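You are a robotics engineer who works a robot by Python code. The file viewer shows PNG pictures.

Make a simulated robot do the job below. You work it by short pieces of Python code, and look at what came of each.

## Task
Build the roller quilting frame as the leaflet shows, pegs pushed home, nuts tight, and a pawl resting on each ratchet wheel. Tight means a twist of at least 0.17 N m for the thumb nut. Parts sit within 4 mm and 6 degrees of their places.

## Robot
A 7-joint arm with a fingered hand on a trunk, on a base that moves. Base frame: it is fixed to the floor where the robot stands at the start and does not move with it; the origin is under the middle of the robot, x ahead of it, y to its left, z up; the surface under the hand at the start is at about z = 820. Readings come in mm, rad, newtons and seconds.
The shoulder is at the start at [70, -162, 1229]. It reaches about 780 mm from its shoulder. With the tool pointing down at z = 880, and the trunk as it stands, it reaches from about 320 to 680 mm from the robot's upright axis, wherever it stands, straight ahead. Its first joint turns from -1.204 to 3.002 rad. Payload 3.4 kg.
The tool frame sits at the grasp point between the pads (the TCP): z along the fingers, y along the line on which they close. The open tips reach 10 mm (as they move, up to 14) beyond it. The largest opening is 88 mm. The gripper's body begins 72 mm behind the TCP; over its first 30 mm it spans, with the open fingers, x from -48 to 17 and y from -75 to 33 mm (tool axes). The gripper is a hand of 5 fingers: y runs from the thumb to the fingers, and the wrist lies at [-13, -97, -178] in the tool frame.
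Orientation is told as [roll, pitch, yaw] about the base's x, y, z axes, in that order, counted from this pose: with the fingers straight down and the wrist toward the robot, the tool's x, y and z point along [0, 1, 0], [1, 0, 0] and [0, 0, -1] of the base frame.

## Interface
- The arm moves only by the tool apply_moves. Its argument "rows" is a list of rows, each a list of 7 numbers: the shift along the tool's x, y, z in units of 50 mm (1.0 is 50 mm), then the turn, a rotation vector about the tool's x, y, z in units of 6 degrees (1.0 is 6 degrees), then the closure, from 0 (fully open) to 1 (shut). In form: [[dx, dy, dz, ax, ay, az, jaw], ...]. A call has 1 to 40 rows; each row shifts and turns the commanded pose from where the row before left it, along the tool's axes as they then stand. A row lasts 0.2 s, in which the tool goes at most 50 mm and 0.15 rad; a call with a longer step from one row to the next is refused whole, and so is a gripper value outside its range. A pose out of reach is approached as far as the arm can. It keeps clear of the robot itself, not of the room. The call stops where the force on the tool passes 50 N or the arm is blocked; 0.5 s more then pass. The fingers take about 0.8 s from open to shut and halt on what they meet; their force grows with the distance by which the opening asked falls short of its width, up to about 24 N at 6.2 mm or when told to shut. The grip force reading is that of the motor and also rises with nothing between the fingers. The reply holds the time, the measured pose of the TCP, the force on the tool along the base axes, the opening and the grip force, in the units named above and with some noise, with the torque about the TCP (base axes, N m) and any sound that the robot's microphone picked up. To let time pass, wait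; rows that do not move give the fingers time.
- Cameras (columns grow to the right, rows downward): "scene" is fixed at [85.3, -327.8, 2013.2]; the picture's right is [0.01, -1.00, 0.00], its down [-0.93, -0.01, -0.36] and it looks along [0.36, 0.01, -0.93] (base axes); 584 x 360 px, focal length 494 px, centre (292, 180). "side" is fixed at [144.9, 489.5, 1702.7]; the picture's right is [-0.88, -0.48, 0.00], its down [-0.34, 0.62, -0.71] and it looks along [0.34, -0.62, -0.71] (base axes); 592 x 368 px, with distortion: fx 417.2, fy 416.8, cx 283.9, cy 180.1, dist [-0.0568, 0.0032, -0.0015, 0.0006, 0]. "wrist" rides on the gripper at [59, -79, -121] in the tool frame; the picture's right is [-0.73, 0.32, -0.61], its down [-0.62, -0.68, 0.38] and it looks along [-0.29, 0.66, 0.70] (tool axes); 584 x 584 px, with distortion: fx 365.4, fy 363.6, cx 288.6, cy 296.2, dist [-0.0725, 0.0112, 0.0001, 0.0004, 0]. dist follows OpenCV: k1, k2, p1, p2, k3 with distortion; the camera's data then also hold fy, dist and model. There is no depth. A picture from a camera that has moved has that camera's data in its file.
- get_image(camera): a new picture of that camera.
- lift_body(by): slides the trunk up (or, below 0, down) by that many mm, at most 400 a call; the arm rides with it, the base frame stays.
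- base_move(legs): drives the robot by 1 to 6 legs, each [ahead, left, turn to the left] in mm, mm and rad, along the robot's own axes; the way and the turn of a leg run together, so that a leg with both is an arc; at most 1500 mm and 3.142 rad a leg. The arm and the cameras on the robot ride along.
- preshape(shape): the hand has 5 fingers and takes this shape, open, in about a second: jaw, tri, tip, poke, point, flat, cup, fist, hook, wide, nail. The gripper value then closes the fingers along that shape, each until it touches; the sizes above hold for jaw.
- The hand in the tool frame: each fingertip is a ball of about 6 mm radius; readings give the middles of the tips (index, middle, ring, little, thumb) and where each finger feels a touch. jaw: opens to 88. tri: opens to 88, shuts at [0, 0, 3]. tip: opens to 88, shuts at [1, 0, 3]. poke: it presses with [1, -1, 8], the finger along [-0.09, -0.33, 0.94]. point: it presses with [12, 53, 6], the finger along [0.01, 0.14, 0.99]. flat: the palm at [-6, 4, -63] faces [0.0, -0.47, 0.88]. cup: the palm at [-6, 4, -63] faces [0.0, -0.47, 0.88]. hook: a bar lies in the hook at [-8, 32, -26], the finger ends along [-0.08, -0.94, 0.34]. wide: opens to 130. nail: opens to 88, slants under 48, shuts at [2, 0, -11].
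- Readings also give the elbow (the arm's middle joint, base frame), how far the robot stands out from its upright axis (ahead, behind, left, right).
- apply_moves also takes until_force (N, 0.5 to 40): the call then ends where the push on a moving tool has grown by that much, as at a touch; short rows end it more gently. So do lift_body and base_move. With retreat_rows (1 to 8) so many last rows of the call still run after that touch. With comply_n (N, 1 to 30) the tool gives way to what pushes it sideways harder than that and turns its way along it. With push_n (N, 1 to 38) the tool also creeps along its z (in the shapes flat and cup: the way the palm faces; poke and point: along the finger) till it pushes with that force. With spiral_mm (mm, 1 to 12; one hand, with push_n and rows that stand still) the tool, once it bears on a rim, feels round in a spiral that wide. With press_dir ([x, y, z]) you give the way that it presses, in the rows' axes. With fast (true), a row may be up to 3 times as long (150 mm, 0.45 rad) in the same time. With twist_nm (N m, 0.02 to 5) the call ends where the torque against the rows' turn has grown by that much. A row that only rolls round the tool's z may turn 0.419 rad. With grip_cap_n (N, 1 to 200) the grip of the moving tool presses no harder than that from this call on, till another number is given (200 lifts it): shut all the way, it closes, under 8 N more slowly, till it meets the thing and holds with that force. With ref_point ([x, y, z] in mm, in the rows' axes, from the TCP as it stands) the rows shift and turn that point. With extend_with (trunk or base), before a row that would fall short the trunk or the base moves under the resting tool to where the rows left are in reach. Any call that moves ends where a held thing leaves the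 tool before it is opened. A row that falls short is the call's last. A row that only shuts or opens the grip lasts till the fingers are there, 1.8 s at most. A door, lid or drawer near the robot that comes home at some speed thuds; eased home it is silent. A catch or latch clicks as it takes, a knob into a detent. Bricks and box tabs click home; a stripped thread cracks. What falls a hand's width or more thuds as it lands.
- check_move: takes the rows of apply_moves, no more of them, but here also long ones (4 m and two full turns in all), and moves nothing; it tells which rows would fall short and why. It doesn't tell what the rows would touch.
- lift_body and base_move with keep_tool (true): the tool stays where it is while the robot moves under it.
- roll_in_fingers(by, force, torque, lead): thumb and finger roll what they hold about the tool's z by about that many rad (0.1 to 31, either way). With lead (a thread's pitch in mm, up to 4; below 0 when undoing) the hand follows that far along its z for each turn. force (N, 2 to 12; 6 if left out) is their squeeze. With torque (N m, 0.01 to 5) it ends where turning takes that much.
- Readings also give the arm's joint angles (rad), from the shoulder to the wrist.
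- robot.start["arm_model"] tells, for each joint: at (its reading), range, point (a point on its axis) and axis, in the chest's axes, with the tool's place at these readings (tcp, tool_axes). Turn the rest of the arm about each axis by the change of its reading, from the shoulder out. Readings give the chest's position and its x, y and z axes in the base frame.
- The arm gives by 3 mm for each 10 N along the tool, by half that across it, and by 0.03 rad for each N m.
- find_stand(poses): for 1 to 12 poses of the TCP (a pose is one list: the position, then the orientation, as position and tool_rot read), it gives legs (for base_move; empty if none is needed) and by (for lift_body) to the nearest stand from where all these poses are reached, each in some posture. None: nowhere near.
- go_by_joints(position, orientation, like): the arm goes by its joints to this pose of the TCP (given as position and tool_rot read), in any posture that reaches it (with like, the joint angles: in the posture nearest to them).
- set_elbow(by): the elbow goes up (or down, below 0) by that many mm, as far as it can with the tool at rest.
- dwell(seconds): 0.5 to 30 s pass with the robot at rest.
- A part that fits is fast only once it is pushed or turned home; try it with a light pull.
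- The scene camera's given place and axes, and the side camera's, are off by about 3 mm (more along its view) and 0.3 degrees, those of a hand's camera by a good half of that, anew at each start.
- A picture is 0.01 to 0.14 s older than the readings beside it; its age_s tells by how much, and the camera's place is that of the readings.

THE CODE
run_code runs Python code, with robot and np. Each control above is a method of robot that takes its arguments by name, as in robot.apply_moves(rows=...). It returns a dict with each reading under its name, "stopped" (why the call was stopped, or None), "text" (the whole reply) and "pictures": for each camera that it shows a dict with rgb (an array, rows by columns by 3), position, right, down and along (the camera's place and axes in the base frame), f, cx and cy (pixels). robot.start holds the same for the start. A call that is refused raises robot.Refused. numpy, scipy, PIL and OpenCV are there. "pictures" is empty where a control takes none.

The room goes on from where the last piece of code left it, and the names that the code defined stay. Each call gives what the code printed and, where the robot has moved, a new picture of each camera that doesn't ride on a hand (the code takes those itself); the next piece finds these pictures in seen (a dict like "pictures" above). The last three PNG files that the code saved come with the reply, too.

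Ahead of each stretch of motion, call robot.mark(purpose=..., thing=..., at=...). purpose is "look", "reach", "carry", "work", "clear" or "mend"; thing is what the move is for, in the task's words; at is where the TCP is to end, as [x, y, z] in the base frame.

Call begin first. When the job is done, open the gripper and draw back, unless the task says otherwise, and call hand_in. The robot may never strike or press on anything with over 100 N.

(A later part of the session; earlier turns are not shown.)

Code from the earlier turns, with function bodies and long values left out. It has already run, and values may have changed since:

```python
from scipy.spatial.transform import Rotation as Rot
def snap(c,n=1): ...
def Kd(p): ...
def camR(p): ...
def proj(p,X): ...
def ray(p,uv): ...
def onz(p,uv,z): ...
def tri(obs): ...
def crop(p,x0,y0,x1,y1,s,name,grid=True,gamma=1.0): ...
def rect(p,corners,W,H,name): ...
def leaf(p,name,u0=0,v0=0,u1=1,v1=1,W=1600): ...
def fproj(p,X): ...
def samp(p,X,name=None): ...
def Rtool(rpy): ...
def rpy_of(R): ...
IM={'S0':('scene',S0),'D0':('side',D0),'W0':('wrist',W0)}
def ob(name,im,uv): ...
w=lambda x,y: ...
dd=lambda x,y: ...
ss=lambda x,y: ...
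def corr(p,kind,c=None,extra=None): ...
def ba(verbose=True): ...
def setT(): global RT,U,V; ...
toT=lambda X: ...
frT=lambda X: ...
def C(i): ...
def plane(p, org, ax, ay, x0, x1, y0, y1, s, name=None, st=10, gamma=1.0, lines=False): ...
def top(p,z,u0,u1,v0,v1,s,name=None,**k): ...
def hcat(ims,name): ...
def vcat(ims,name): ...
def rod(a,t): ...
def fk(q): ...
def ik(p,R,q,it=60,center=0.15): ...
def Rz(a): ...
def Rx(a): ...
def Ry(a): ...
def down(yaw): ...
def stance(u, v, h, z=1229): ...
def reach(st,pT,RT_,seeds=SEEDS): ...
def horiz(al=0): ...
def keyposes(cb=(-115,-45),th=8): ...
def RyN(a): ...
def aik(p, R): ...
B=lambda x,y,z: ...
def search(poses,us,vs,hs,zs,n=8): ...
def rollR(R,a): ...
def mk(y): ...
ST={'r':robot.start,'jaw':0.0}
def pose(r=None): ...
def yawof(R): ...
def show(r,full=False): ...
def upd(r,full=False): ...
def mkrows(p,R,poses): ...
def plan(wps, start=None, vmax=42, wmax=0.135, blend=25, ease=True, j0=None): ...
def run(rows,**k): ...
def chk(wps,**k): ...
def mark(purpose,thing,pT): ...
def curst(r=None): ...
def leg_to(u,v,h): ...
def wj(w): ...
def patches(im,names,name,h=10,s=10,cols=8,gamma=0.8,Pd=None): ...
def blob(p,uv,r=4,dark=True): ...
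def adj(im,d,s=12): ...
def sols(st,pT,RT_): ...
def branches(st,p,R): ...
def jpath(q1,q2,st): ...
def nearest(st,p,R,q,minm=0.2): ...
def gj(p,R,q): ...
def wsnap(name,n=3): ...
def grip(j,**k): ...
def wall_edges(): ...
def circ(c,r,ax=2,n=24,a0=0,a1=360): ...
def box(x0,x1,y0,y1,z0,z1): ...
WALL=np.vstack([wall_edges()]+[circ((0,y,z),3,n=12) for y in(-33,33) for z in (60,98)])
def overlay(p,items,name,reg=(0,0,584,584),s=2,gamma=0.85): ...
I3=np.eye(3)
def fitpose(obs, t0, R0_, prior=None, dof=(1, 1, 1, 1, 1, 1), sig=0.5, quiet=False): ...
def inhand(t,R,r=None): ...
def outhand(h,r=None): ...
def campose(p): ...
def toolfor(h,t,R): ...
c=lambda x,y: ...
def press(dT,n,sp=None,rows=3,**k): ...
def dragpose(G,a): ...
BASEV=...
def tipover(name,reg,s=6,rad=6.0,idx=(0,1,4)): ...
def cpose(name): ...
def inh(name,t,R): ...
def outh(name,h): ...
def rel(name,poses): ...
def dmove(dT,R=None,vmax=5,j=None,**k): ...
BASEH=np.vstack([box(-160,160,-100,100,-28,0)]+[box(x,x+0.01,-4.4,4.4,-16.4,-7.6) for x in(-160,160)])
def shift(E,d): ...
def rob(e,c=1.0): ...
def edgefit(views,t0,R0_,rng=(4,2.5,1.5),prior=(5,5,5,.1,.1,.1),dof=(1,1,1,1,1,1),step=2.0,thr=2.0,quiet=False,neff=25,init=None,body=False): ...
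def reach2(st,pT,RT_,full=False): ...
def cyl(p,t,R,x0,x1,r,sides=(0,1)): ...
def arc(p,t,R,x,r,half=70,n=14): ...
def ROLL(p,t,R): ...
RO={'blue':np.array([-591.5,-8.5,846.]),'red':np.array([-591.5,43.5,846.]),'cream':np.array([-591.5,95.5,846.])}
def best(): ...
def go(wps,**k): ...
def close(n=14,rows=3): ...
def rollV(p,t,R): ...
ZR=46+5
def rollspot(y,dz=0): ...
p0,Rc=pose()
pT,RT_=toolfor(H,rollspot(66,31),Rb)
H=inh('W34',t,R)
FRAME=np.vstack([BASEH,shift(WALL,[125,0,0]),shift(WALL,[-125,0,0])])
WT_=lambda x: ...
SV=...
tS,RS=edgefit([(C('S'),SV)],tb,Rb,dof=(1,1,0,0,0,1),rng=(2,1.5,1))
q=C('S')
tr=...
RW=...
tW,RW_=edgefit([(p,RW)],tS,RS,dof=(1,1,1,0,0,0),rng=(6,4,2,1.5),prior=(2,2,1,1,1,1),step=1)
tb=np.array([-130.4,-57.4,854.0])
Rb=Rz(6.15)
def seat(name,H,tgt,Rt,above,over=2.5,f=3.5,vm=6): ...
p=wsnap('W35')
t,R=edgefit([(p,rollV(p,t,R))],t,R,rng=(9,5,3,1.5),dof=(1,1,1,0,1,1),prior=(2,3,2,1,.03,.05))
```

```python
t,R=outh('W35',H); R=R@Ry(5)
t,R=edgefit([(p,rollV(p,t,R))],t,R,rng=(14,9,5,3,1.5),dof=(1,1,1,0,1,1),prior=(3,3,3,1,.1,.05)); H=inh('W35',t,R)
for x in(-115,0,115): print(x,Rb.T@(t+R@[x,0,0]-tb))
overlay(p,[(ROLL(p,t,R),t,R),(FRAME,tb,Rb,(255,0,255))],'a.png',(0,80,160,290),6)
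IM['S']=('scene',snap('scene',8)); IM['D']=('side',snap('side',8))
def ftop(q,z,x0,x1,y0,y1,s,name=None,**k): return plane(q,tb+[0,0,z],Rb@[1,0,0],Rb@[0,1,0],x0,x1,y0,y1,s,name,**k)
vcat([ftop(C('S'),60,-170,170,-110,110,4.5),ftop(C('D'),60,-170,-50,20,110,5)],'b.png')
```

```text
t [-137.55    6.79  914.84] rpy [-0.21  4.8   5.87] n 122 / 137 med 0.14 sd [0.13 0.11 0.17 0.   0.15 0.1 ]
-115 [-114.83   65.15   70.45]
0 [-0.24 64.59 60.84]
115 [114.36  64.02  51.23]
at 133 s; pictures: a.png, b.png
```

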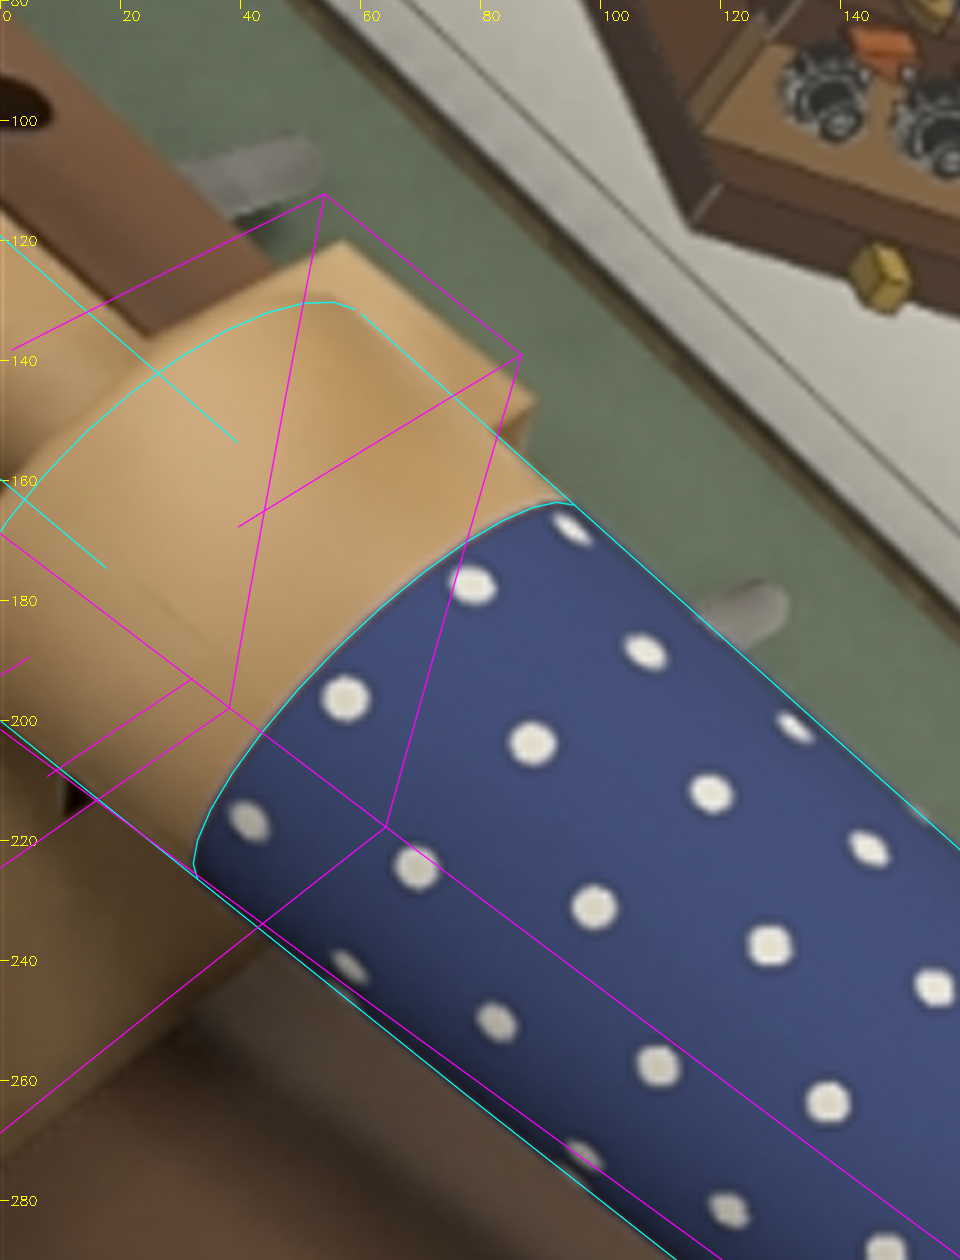

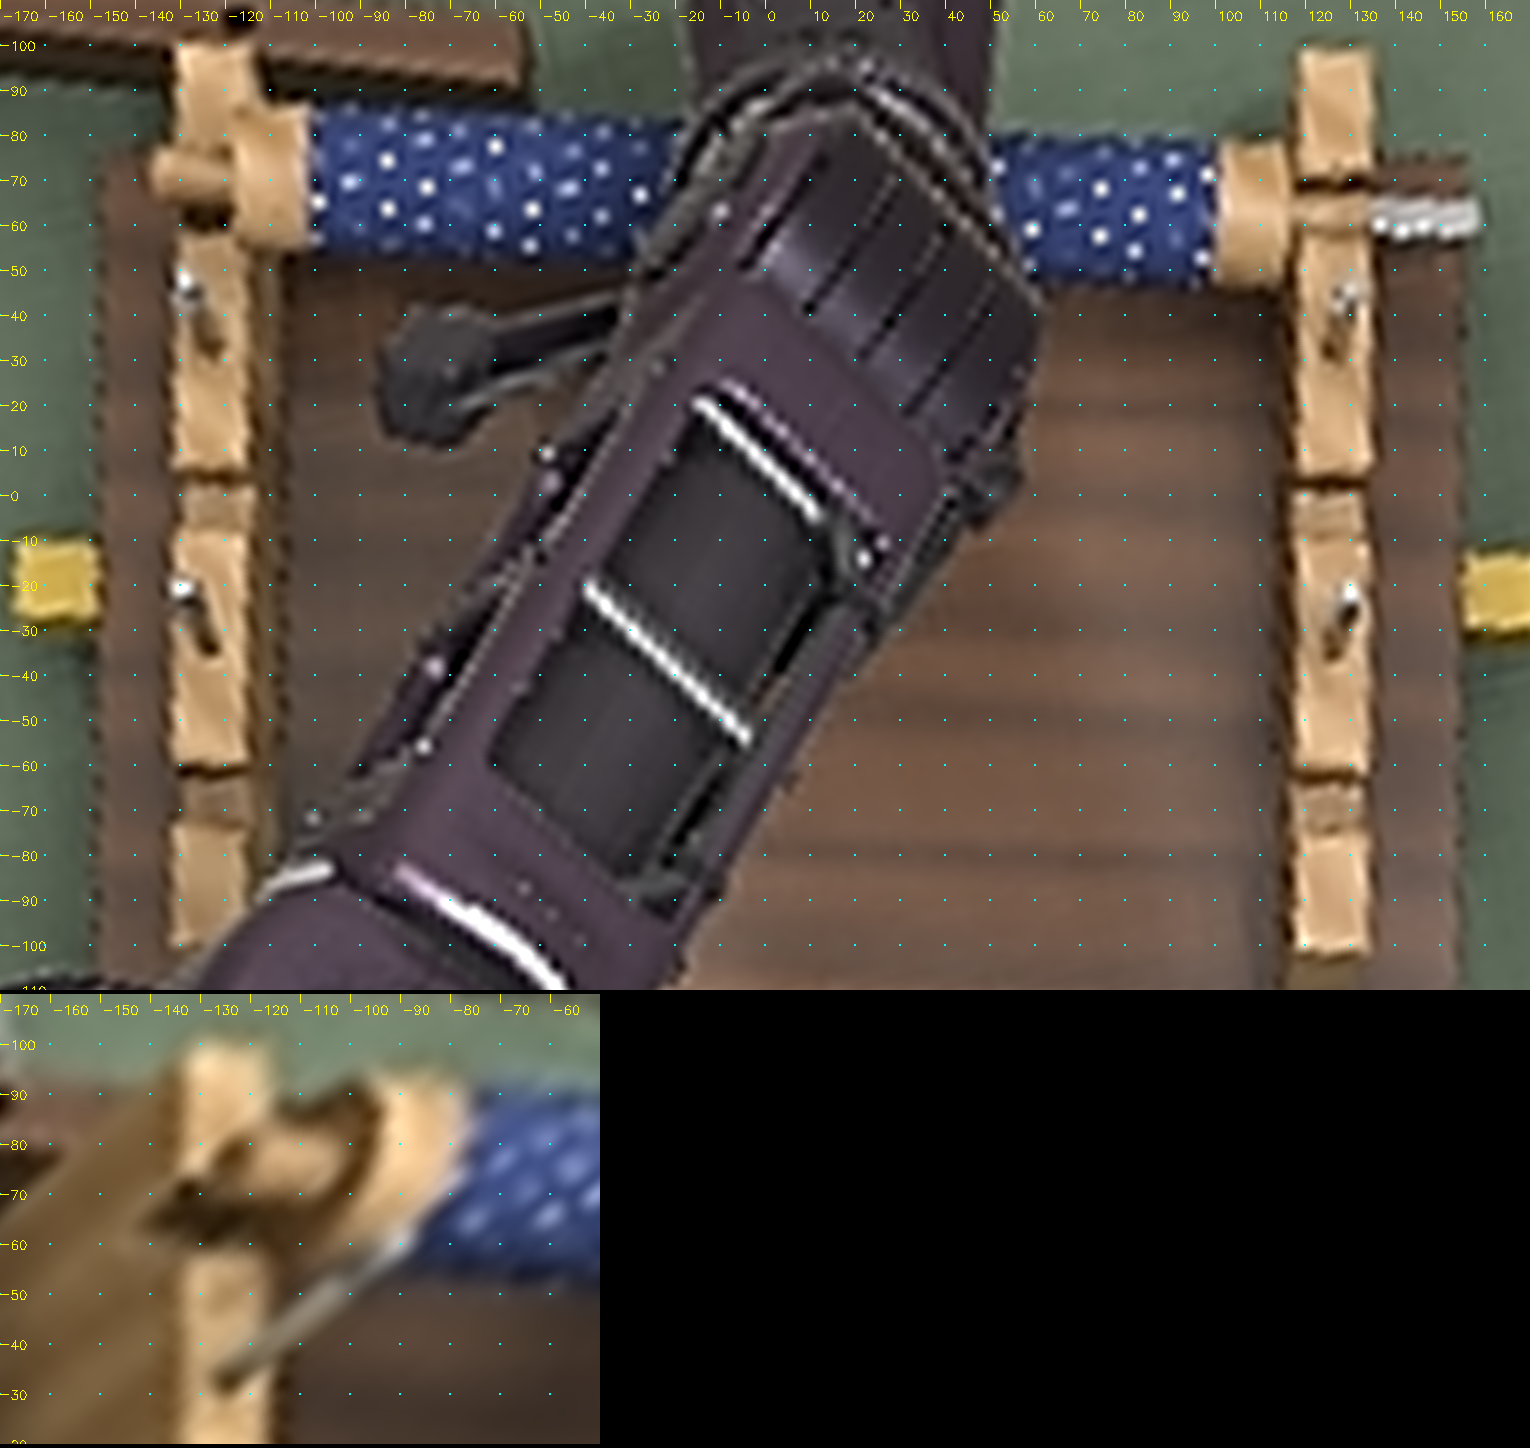

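```python
mark('mend','blue roller',rollspot(66,3))
pc,Rc=cpose('W35')
def via(tt,RR): a,b=toolfor(H,tt,RR); return (a,b,None)
t1=t+Rb@[2.6,0.3,1.2]
wps=[via(t1,R),via(tb+Rb@[2.2,65.2,56],Rb@Ry(2.4)),via(tb+Rb@[1.8,65.2,49.5],Rb)]
rows,_=plan(wps,start=(pc,Rc),vmax=2.5,wmax=0.015,blend=0.5); r=run(rows,until_force=5)
p=wsnap('W36'); t,R=outh('W36',H)
t,R=edgefit([(p,rollV(p,t,R))],t,R,rng=(14,9,5,3,1.5),dof=(1,1,1,0,1,1),prior=(3,3,3,1,.1,.05)); H=inh('W36',t,R)
for x in(-115,0,115): print(x,Rb.T@(t+R@[x,0,0]-tb))
overlay(p,[(ROLL(p,t,R),t,R),(FRAME,tb,Rb,(255,0,255))],'a.png',s=2);
```

```text
t 135.2 stop None | T [-132.89    8.7   906.5 ] yaw 5.60 z [ 0.06  0.01 -1.  ] | F [-0.63 -0.01  0.7 ] M [ 0.01 -0.05  0.  ] w 23.2 g 13.7 q [-0.44  0.92  0.45  0.85  1.55 -0.54 -0.7 ]
    touch: [[8.6, 13.8, 2.8], [-8.4, 13.7, 3.1], -, -, [0.4, -15.6, 2.0]]
    joints allow a turn about the tool's z of: [0.0, -0.349]
t [-134.32    7.94  904.41] rpy [0.04 0.07 6.2 ] n 116 / 137 med 0.12 sd [0.12 0.11 0.17 0.   0.14 0.1 ]
-115 [-111.9    65.29   50.54]
0 [ 3.1  65.39 50.41]
115 [118.1   65.49  50.28]
at 135 s; pictures: scene, side, a.png
```

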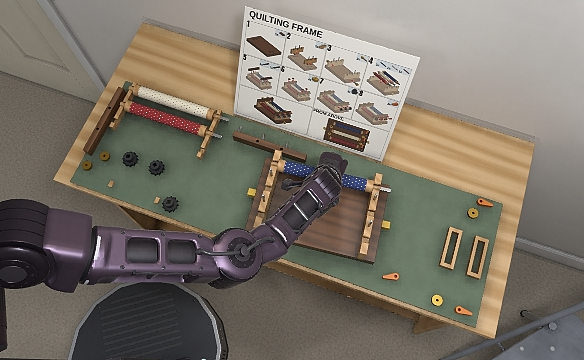

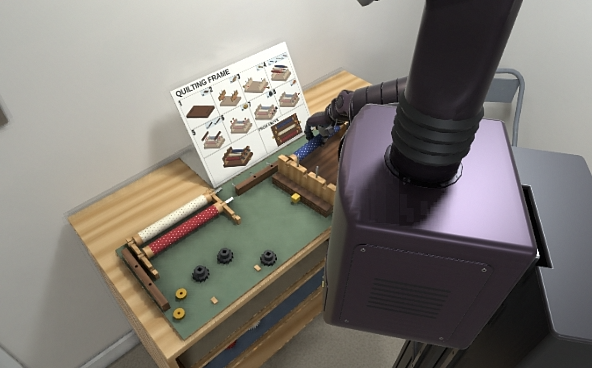

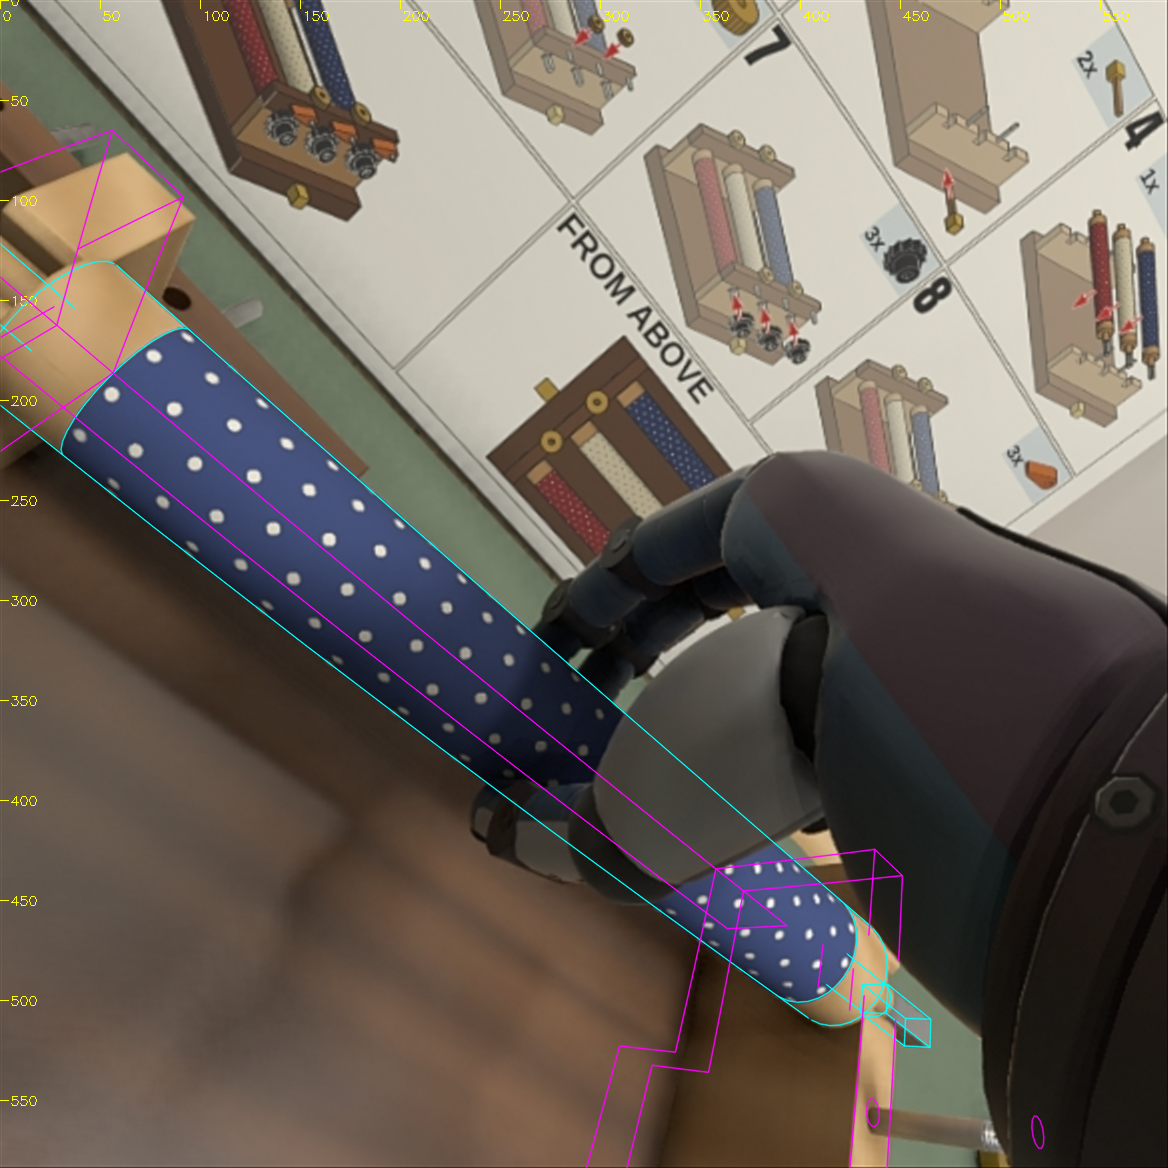

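```python
tb=np.array([-129.3,-57.5,853.3]); Rb=Rz(6.15)
mark('clear','blue roller',[-133,8,985])
p0,Rc=best()
g=RO['red']+[2,-2.5,3.0]
rows=mkrows(p0,Rc,[(p0,Rc,wj(36)),(p0+[0,0,1],Rc,wj(42))])
rows+=plan([(p0+[0,0,80],None,None),([-400,20,985],down(2),wj(36)),(g+[10,0,90],down(0),None),(g+[0,0,30],None,None)],start=(p0+[0,0,1],Rc),j0=wj(42),vmax=44)[0]
print(robot.check_move(rows=rows)['text'].split('\n')[0])
r=run(rows[:4]); mark('reach','red roller',g); r=run(rows[4:])
p=wsnap('W37'); t0=RO['red']
t,R=edgefit([(p,np.vstack([cyl(p,t0,I3,-113,-25,15),arc(p,t0,I3,-100,15,60),cyl(p,t0,I3,80,110,15,sides=(0,)),circ((100,0,0),15,0,10,100,170)]))],t0,I3,rng=(5,3,1.5),dof=(1,1,1,0,0,1),prior=(2,2,1,1,.03,.02))
overlay(p,[(ROLL(p,t,R),t,R)],'a.png')
IM['S']=('scene',snap('scene',8)); ftop(C('S'),55,-190,190,-110,110,4,'b.png');
```

```text
every row is in reach
t 137.3 stop None | T [-135.33    9.33  972.4 ] yaw 5.54 z [ 0.06  0.01 -1.  ] | F [-0.04  0.41  0.2 ] M [ 0.02 -0.02  0.  ] w 42.1 g 0.0 q [-0.78  1.    0.62  1.15  1.45 -0.56 -0.36]
    joints allow a turn about the tool's z of: [0.0, -0.698]
t 141.0 stop None | T [-588.11   39.21  874.6 ] yaw 0.32 z [ 0.01 -0.   -1.  ] | F [-0.32 -0.    0.3 ] M [ 0.03 -0.01  0.02] w 37.0 g 0.1 q [ 0.24  0.42 -0.26  1.3  -0.03 -1.01  0.9 ]
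    joints allow a turn about the tool's z of: [1.396, -0.873]
t [-587.4    42.35  843.87] rpy [0.  0.  0.1] n 122 / 127 med 0.30 sd [0.09 0.11 0.19 0.   0.   0.06]
at 141 s; pictures: scene, side, a.png, b.png
```

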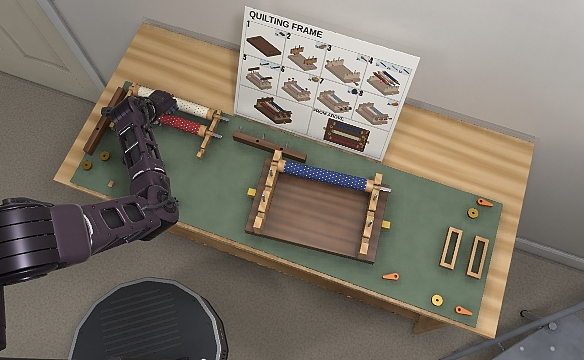

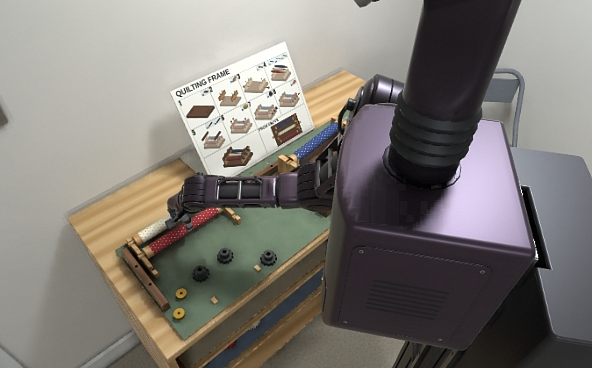

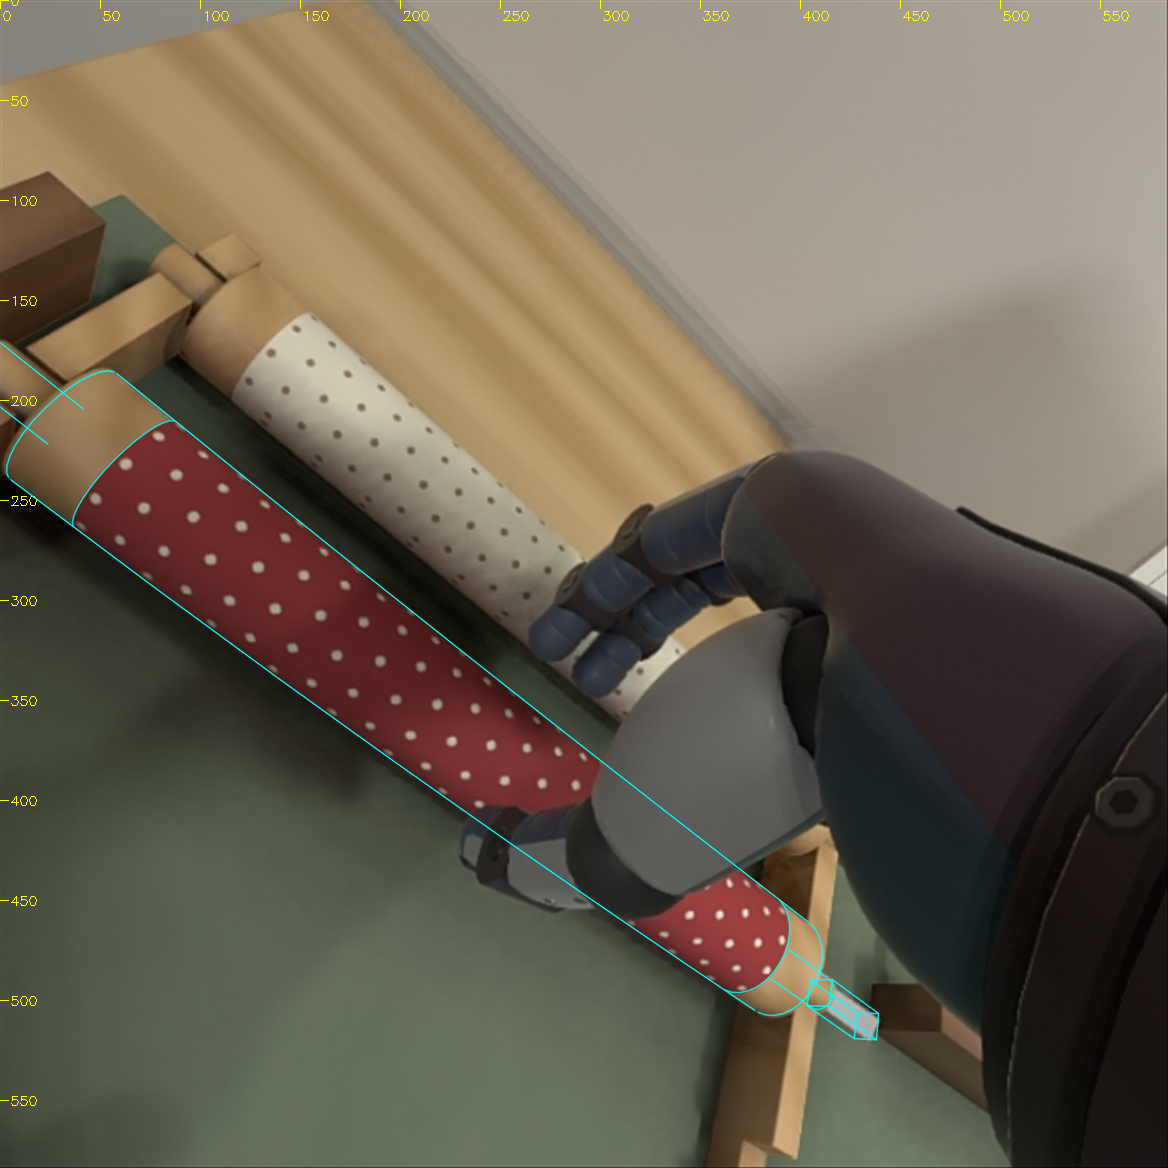

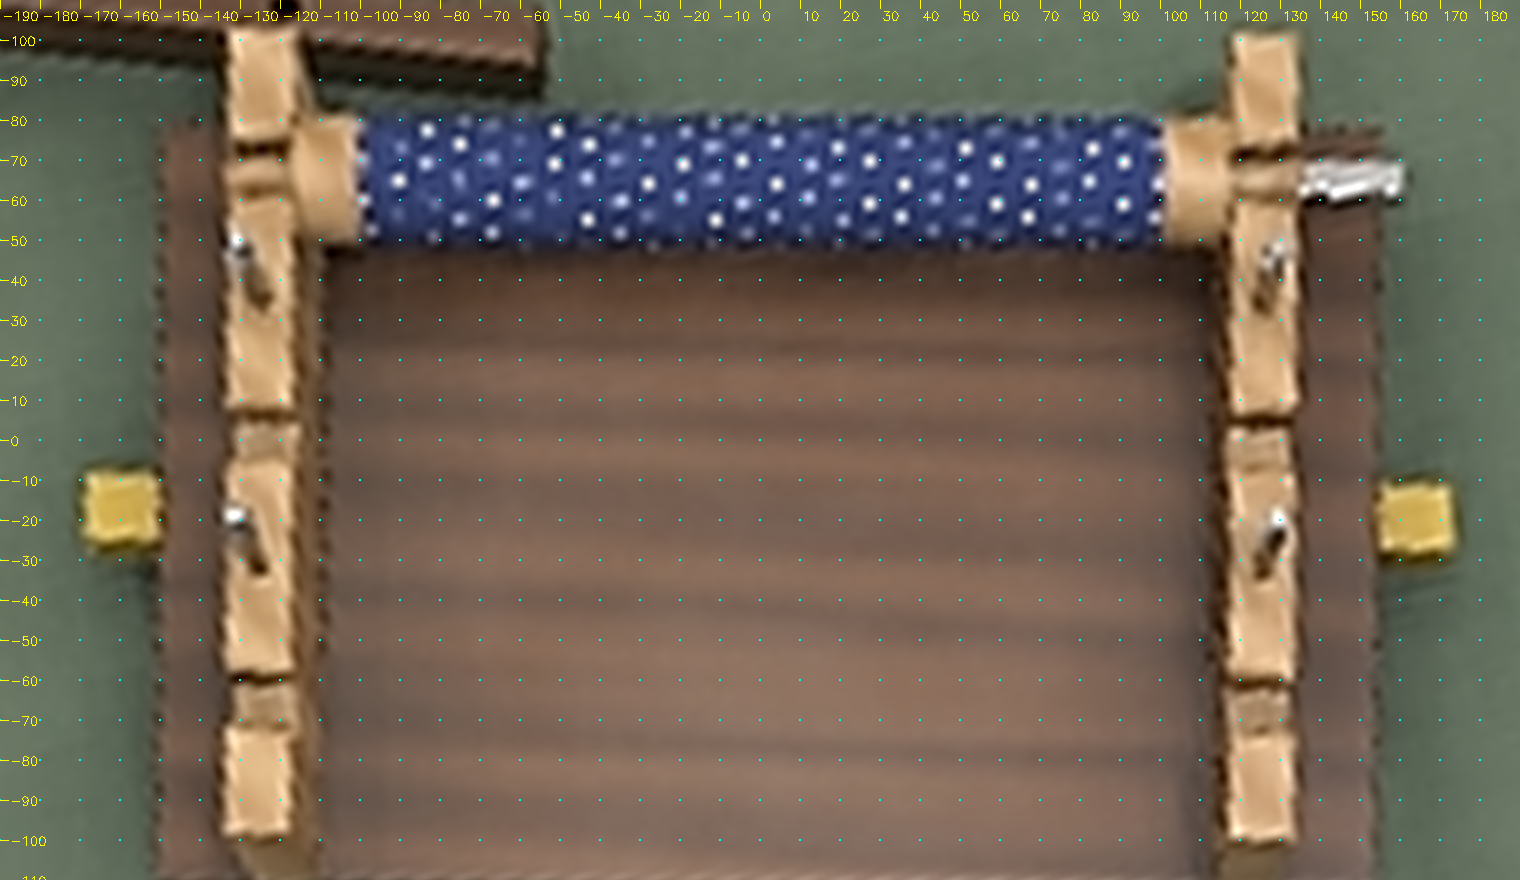

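```python
SV2=np.vstack([BASEV[[0]],np.array([((160,-100,0),(160,-12,0)),((160,12,0),(160,50,0)),((-160,-100,0),(-160,-12,0)),((-160,12,0),(-160,100,0))],float),WT_(125),WT_(-125)])
tb,Rb=edgefit([(C('S'),SV2)],tb,Rb,dof=(1,1,0,0,0,1),rng=(2,1.5,1))
g=t+[1.5,-2.0,3.2]
pc,Rc=cpose('W37')
rows,_=plan([(g+[0,0,22],down(0),wj(37)),(g,None,None)],start=(pc,Rc),vmax=9,blend=3); r=run(rows,until_force=5)
Hn=(np.array([1.0,-0.5,3.3]),np.diag([-1,1,-1.]))
r=close(14)
mark('carry','red roller',rollspot(-66,3))
p0,Rc=best(); pT,RT_=toolfor(Hn,rollspot(-66,31),Rb)
r=go([(p0+[0,0,35],None,None),(p0+[30,-5,125],None,None),([-400,0,988],None,None),([-260,-50,988],down(3),None),(pT*[1,1,0]+[-5,0,988],RT_,None),(pT,None,None)],vmax=42)
p=wsnap('W38'); t,R=outh('W38',Hn)
t,R=edgefit([(p,rollV(p,t,R))],t,R,rng=(14,9,5,3,1.5),dof=(1,1,1,0,1,1),prior=(2,3,2,1,.03,.05)); H=inh('W38',t,R); print(H,Rb.T@(t-tb))
overlay(p,[(ROLL(p,t,R),t,R),(FRAME,tb,Rb,(255,0,255)),(ROLL(p,rollspot(66),Rb),rollspot(66),Rb,(255,255,0))],'a.png',s=2.4);
```

```text
t [-129.1   -56.53  853.3 ] rpy [0.   0.   5.77] n 476 / 479 med 0.16 sd [0.3  0.35 0.   0.   0.   0.18]
t 142.8 stop None | T [-585.52   39.68  847.8 ] yaw -0.19 z [ 0.    0.01 -1.  ] | F [-0.41 -2.79  1.8 ] M [ 0.11 -0.01 -0.04] w 35.3 g 0.0 q [ 0.27  0.39 -0.27  1.15 -0.07 -0.89  0.93]
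    touch: [-, [-7.5, 41.8, -6.3], -, -, -]
    joints allow a turn about the tool's z of: [1.047, -0.698]
t 144.4 stop None | T [-586.18   41.89  846.5 ] yaw -0.19 z [ 0.  0. -1.] | F [-0.58  0.75  0.5 ] M [0.01 0.   0.  ] w 23.4 g 13.9 q [ 0.27  0.39 -0.27  1.15 -0.07 -0.89  0.92]
    mean force: [-0.24, 0.17, 0.36]
    touch: [[6.6, 13.9, 2.4], [-7.0, 14.7, 2.2], -, -, [-0.5, -15.1, 2.0]]
    joints allow a turn about the tool's z of: [1.047, -0.698]
[[7.6, 16.8, 3.3], [-6.9, 18.0, 3.7], [-21.0, -6.7, -52.1], [-30.1, -6.7, -57.3], [0.3, -20.5, 1.4]]
t 148.9 stop None | T [-120.92 -122.7   936.8 ] yaw 5.60 z [-0.01  0.   -1.  ] | F [-0.44  0.06 -0.1 ] M [ 0.   -0.01 -0.03] w 23.0 g 14.0 q [-0.82  0.54  0.98  1.36  1.37 -0.77 -0.67]
    touch: [[6.8, 13.6, 2.6], [-6.7, 14.0, 1.6], -, -, [0.2, -16.0, 2.2]]
    joints allow a turn about the tool's z of: [3.142, -1.047]
t [-123.01 -122.64  935.61] rpy [0.45 1.7  6.03] n 111 / 137 med 0.12 sd [0.14 0.1  0.17 0.   0.15 0.1 ]
(array([ 1.75, -0.66,  1.7 ]), array([[-1.  ,  0.01, -0.03],
       [ 0.01,  1.  , -0.  ],
       [ 0.03, -0.  , -1.  ]])) [ -0.59 -66.39  82.31]
at 149 s; pictures: scene, side, a.png
```

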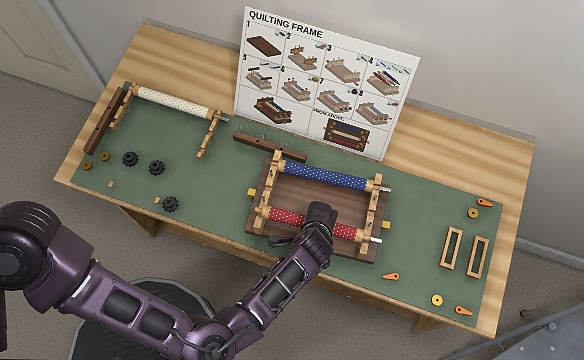

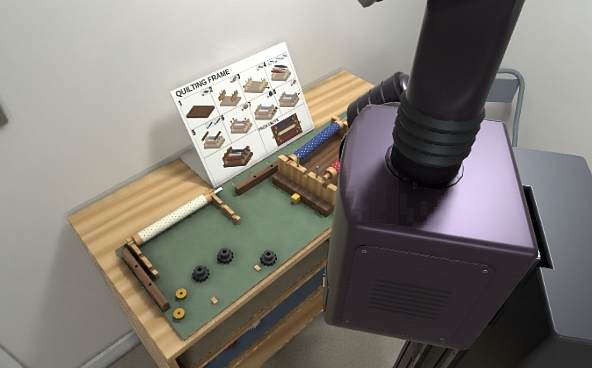

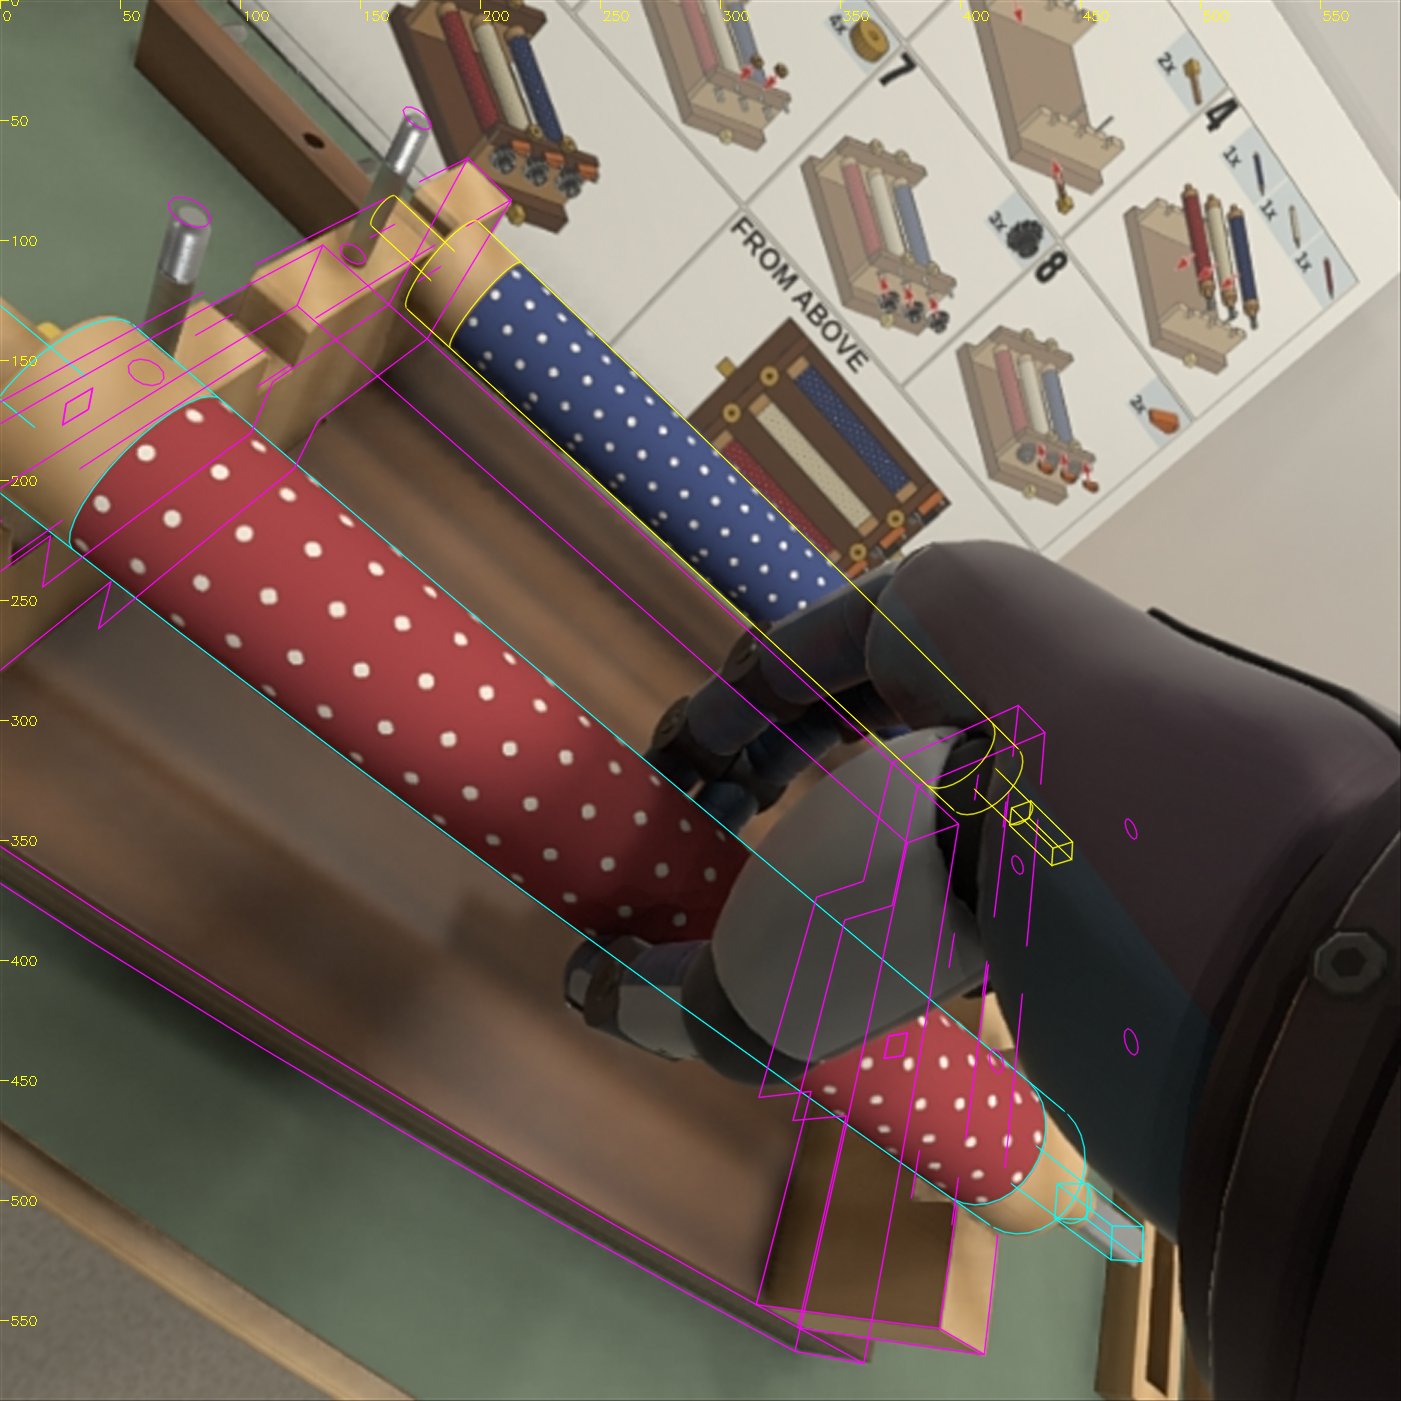

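```python
import inspect
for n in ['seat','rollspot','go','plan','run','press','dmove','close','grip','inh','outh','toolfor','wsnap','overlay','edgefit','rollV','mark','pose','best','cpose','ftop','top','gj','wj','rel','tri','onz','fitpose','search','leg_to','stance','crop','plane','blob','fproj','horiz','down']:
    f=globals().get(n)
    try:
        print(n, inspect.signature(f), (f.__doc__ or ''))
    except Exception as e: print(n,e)
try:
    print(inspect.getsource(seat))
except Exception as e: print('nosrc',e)
print(pose())
print(ST['r']['text'])
```

```text
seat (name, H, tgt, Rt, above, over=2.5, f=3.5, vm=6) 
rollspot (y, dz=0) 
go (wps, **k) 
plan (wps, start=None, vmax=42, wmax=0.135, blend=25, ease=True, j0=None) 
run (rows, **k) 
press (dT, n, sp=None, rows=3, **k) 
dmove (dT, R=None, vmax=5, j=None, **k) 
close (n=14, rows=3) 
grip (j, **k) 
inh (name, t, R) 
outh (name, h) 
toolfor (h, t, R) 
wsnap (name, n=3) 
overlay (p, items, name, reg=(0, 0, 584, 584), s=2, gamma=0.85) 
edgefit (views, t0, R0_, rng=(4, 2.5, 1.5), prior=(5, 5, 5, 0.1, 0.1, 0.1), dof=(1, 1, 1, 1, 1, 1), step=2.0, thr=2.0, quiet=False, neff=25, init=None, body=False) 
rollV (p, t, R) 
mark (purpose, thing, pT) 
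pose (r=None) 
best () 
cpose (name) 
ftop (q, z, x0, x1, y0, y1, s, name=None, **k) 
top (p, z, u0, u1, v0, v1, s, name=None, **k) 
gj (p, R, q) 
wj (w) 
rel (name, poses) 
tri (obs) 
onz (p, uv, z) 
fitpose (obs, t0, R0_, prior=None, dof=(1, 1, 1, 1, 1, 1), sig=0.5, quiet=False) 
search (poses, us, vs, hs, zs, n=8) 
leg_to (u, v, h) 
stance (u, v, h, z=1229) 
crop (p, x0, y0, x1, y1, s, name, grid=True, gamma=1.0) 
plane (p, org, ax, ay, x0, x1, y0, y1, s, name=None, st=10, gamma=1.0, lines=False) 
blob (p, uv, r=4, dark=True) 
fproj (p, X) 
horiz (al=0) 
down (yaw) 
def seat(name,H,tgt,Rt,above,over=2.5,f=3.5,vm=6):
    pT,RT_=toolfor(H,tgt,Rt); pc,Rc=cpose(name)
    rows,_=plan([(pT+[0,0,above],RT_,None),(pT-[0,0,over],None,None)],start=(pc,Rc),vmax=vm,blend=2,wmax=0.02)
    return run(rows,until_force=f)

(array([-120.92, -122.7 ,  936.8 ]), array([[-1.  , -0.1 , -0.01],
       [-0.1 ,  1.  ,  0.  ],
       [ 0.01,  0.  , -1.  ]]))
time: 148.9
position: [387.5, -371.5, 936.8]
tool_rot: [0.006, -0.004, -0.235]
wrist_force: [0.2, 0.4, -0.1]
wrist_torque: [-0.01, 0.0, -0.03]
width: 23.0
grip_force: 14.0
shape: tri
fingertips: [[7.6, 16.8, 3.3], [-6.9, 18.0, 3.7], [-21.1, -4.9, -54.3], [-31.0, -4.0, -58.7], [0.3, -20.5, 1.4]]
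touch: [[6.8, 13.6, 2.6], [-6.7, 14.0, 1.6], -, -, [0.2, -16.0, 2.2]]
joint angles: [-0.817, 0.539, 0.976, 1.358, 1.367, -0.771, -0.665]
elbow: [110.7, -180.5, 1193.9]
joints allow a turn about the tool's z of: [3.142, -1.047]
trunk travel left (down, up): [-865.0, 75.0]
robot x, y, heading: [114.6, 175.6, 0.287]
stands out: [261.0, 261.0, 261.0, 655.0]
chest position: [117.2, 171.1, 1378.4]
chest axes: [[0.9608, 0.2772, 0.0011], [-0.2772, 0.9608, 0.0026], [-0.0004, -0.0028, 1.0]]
at 149 s; pictures: none, as the robot has not moved
```

```python
q=wsnap('W39',4)
t,R=outh('W39',H)
print(Rb.T@(t-tb), Rot.from_matrix(Rb.T@R).as_euler('xyz',degrees=True), ZR)
_=overlay(q,[(FRAME,tb,Rb),(ROLL(q,t,R),t,R)],'a.png',s=2)
crop(q,0,0,584,584,2,'b.png',grid=False,gamma=0.85);
```

```text
[ -0.59 -66.39  82.31] [0.45 1.7  0.26] 51
at 149 s; pictures: a.png, b.png
```

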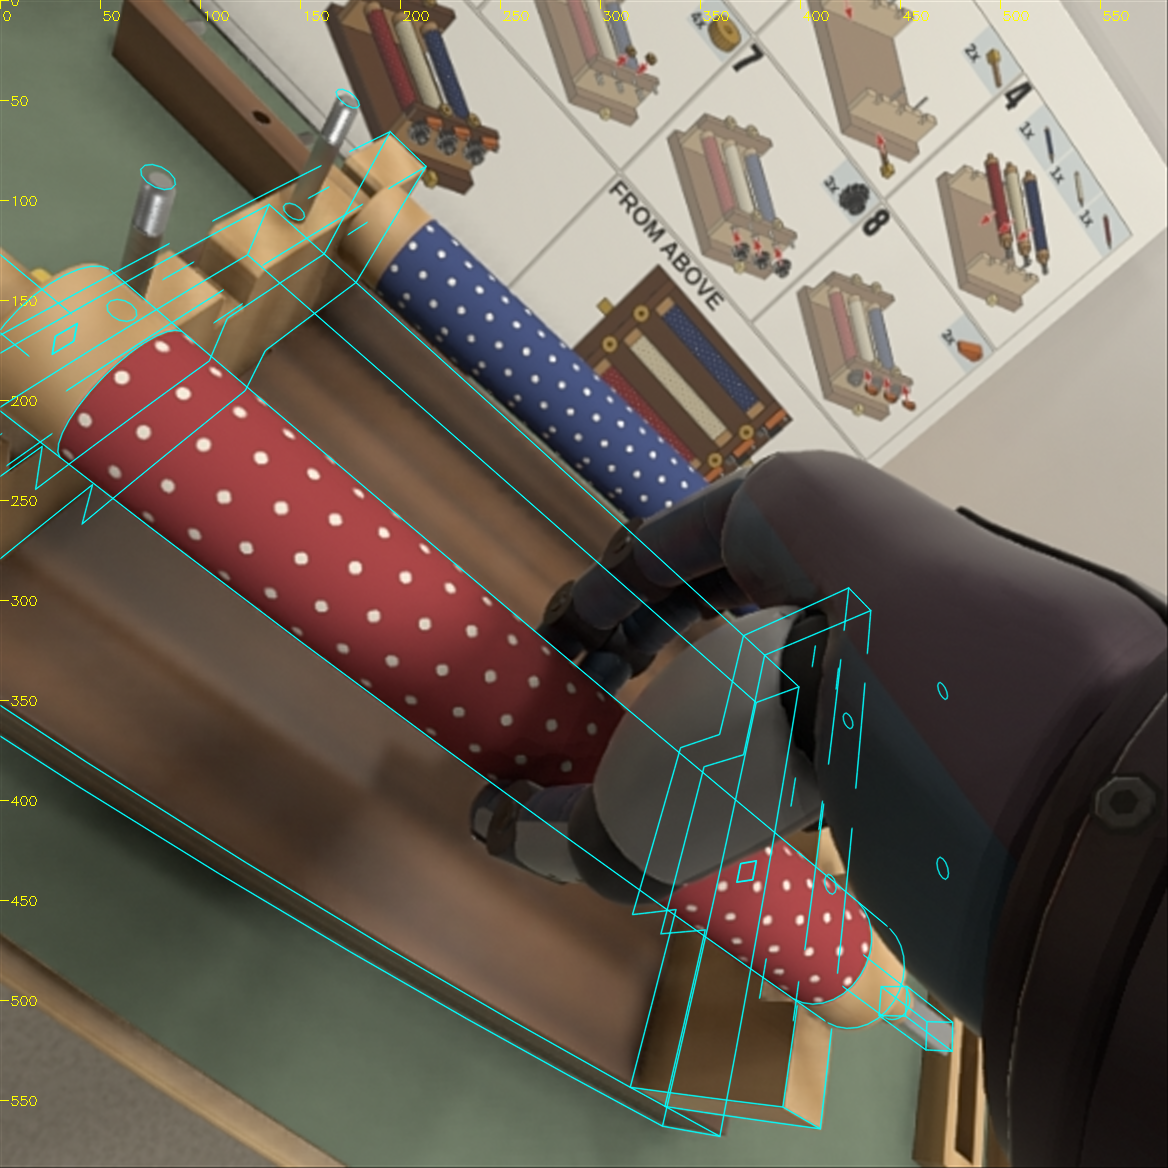

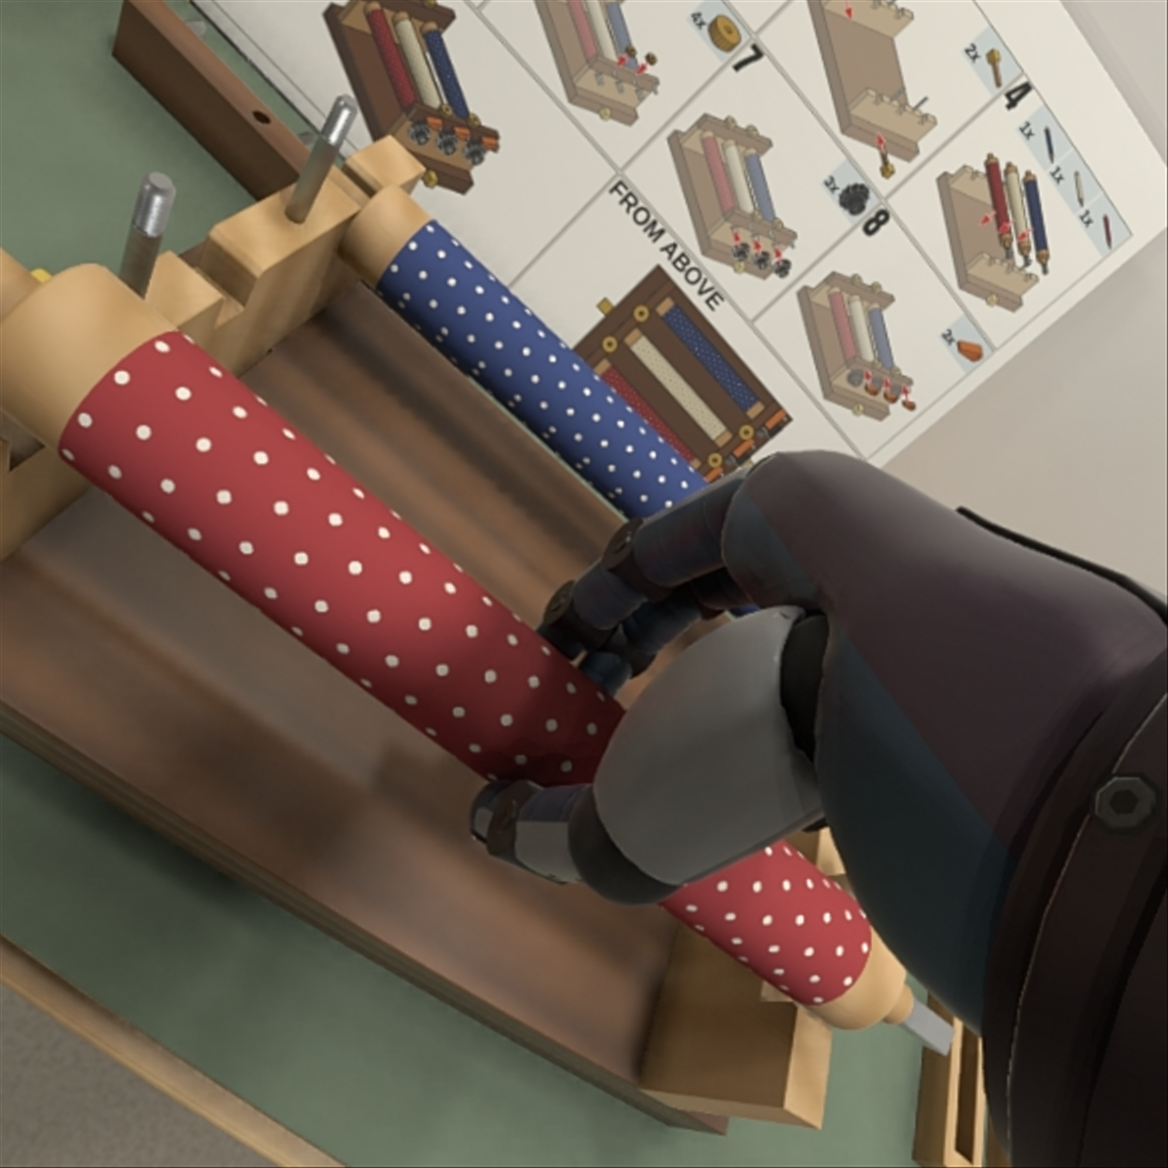

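```python
def seat2(name,H,y,x0=-0.6,x1=0.8,pit=1.7,over=2.5,f=3.5,vm=6):
    pc,Rc=cpose(name)
    W=[]
    for x,z,p in [(x0,75.5,pit),(x1,73.5,pit),(x1-0.2,66,0.3),(x1-0.4,ZR-over,0)]:
        pT,RT_=toolfor(H,tb+Rb@[x,y,z],Rb@Ry(p)); W.append((pT,RT_,None))
    rows,_=plan(W,start=(pc,Rc),vmax=vm*0.6,blend=1,wmax=0.02)
    return run(rows,until_force=f)
mark('carry','red roller',toolfor(H,rollspot(-66),Rb)[0])
r=seat2('W39',H,-66)
q=wsnap('W40',3); t,R=outh('W40',H); print(Rb.T@(t-tb), Rot.from_matrix(Rb.T@R).as_euler('xyz',degrees=True))
_=overlay(q,[(FRAME,tb,Rb),(ROLL(q,t,R),t,R)],'a.png',s=2)
```

```text
t 152.1 stop stopped in row 12: the force on the tool changed by as much as was asked; the commanded pose now lies on the row's line, as far along as the tool got | T [-120.1  -122.94  905.  ] yaw 5.54 z [ 0.03 -0.   -1.  ] | F [-0.88 -0.52 -1.3 ] M [-0.03  0.03  0.04] w 23.0 g 14.4 q [-0.74  0.54  0.92  1.26  1.35 -0.72 -0.74]
    touch: [[7.2, 12.9, 2.2], [-6.6, 13.9, 2.5], -, -, [0.0, -15.9, 1.8]]
    joints allow a turn about the tool's z of: [2.967, -0.873]
    stopped in row 12: the force on the tool changed by as much as was asked; the commanded pose now lies on the row's line, as far along as the tool got
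[  0.05 -66.22  50.4 ] [-0.02  0.01  0.18]
at 152 s; pictures: scene, side, a.png
```

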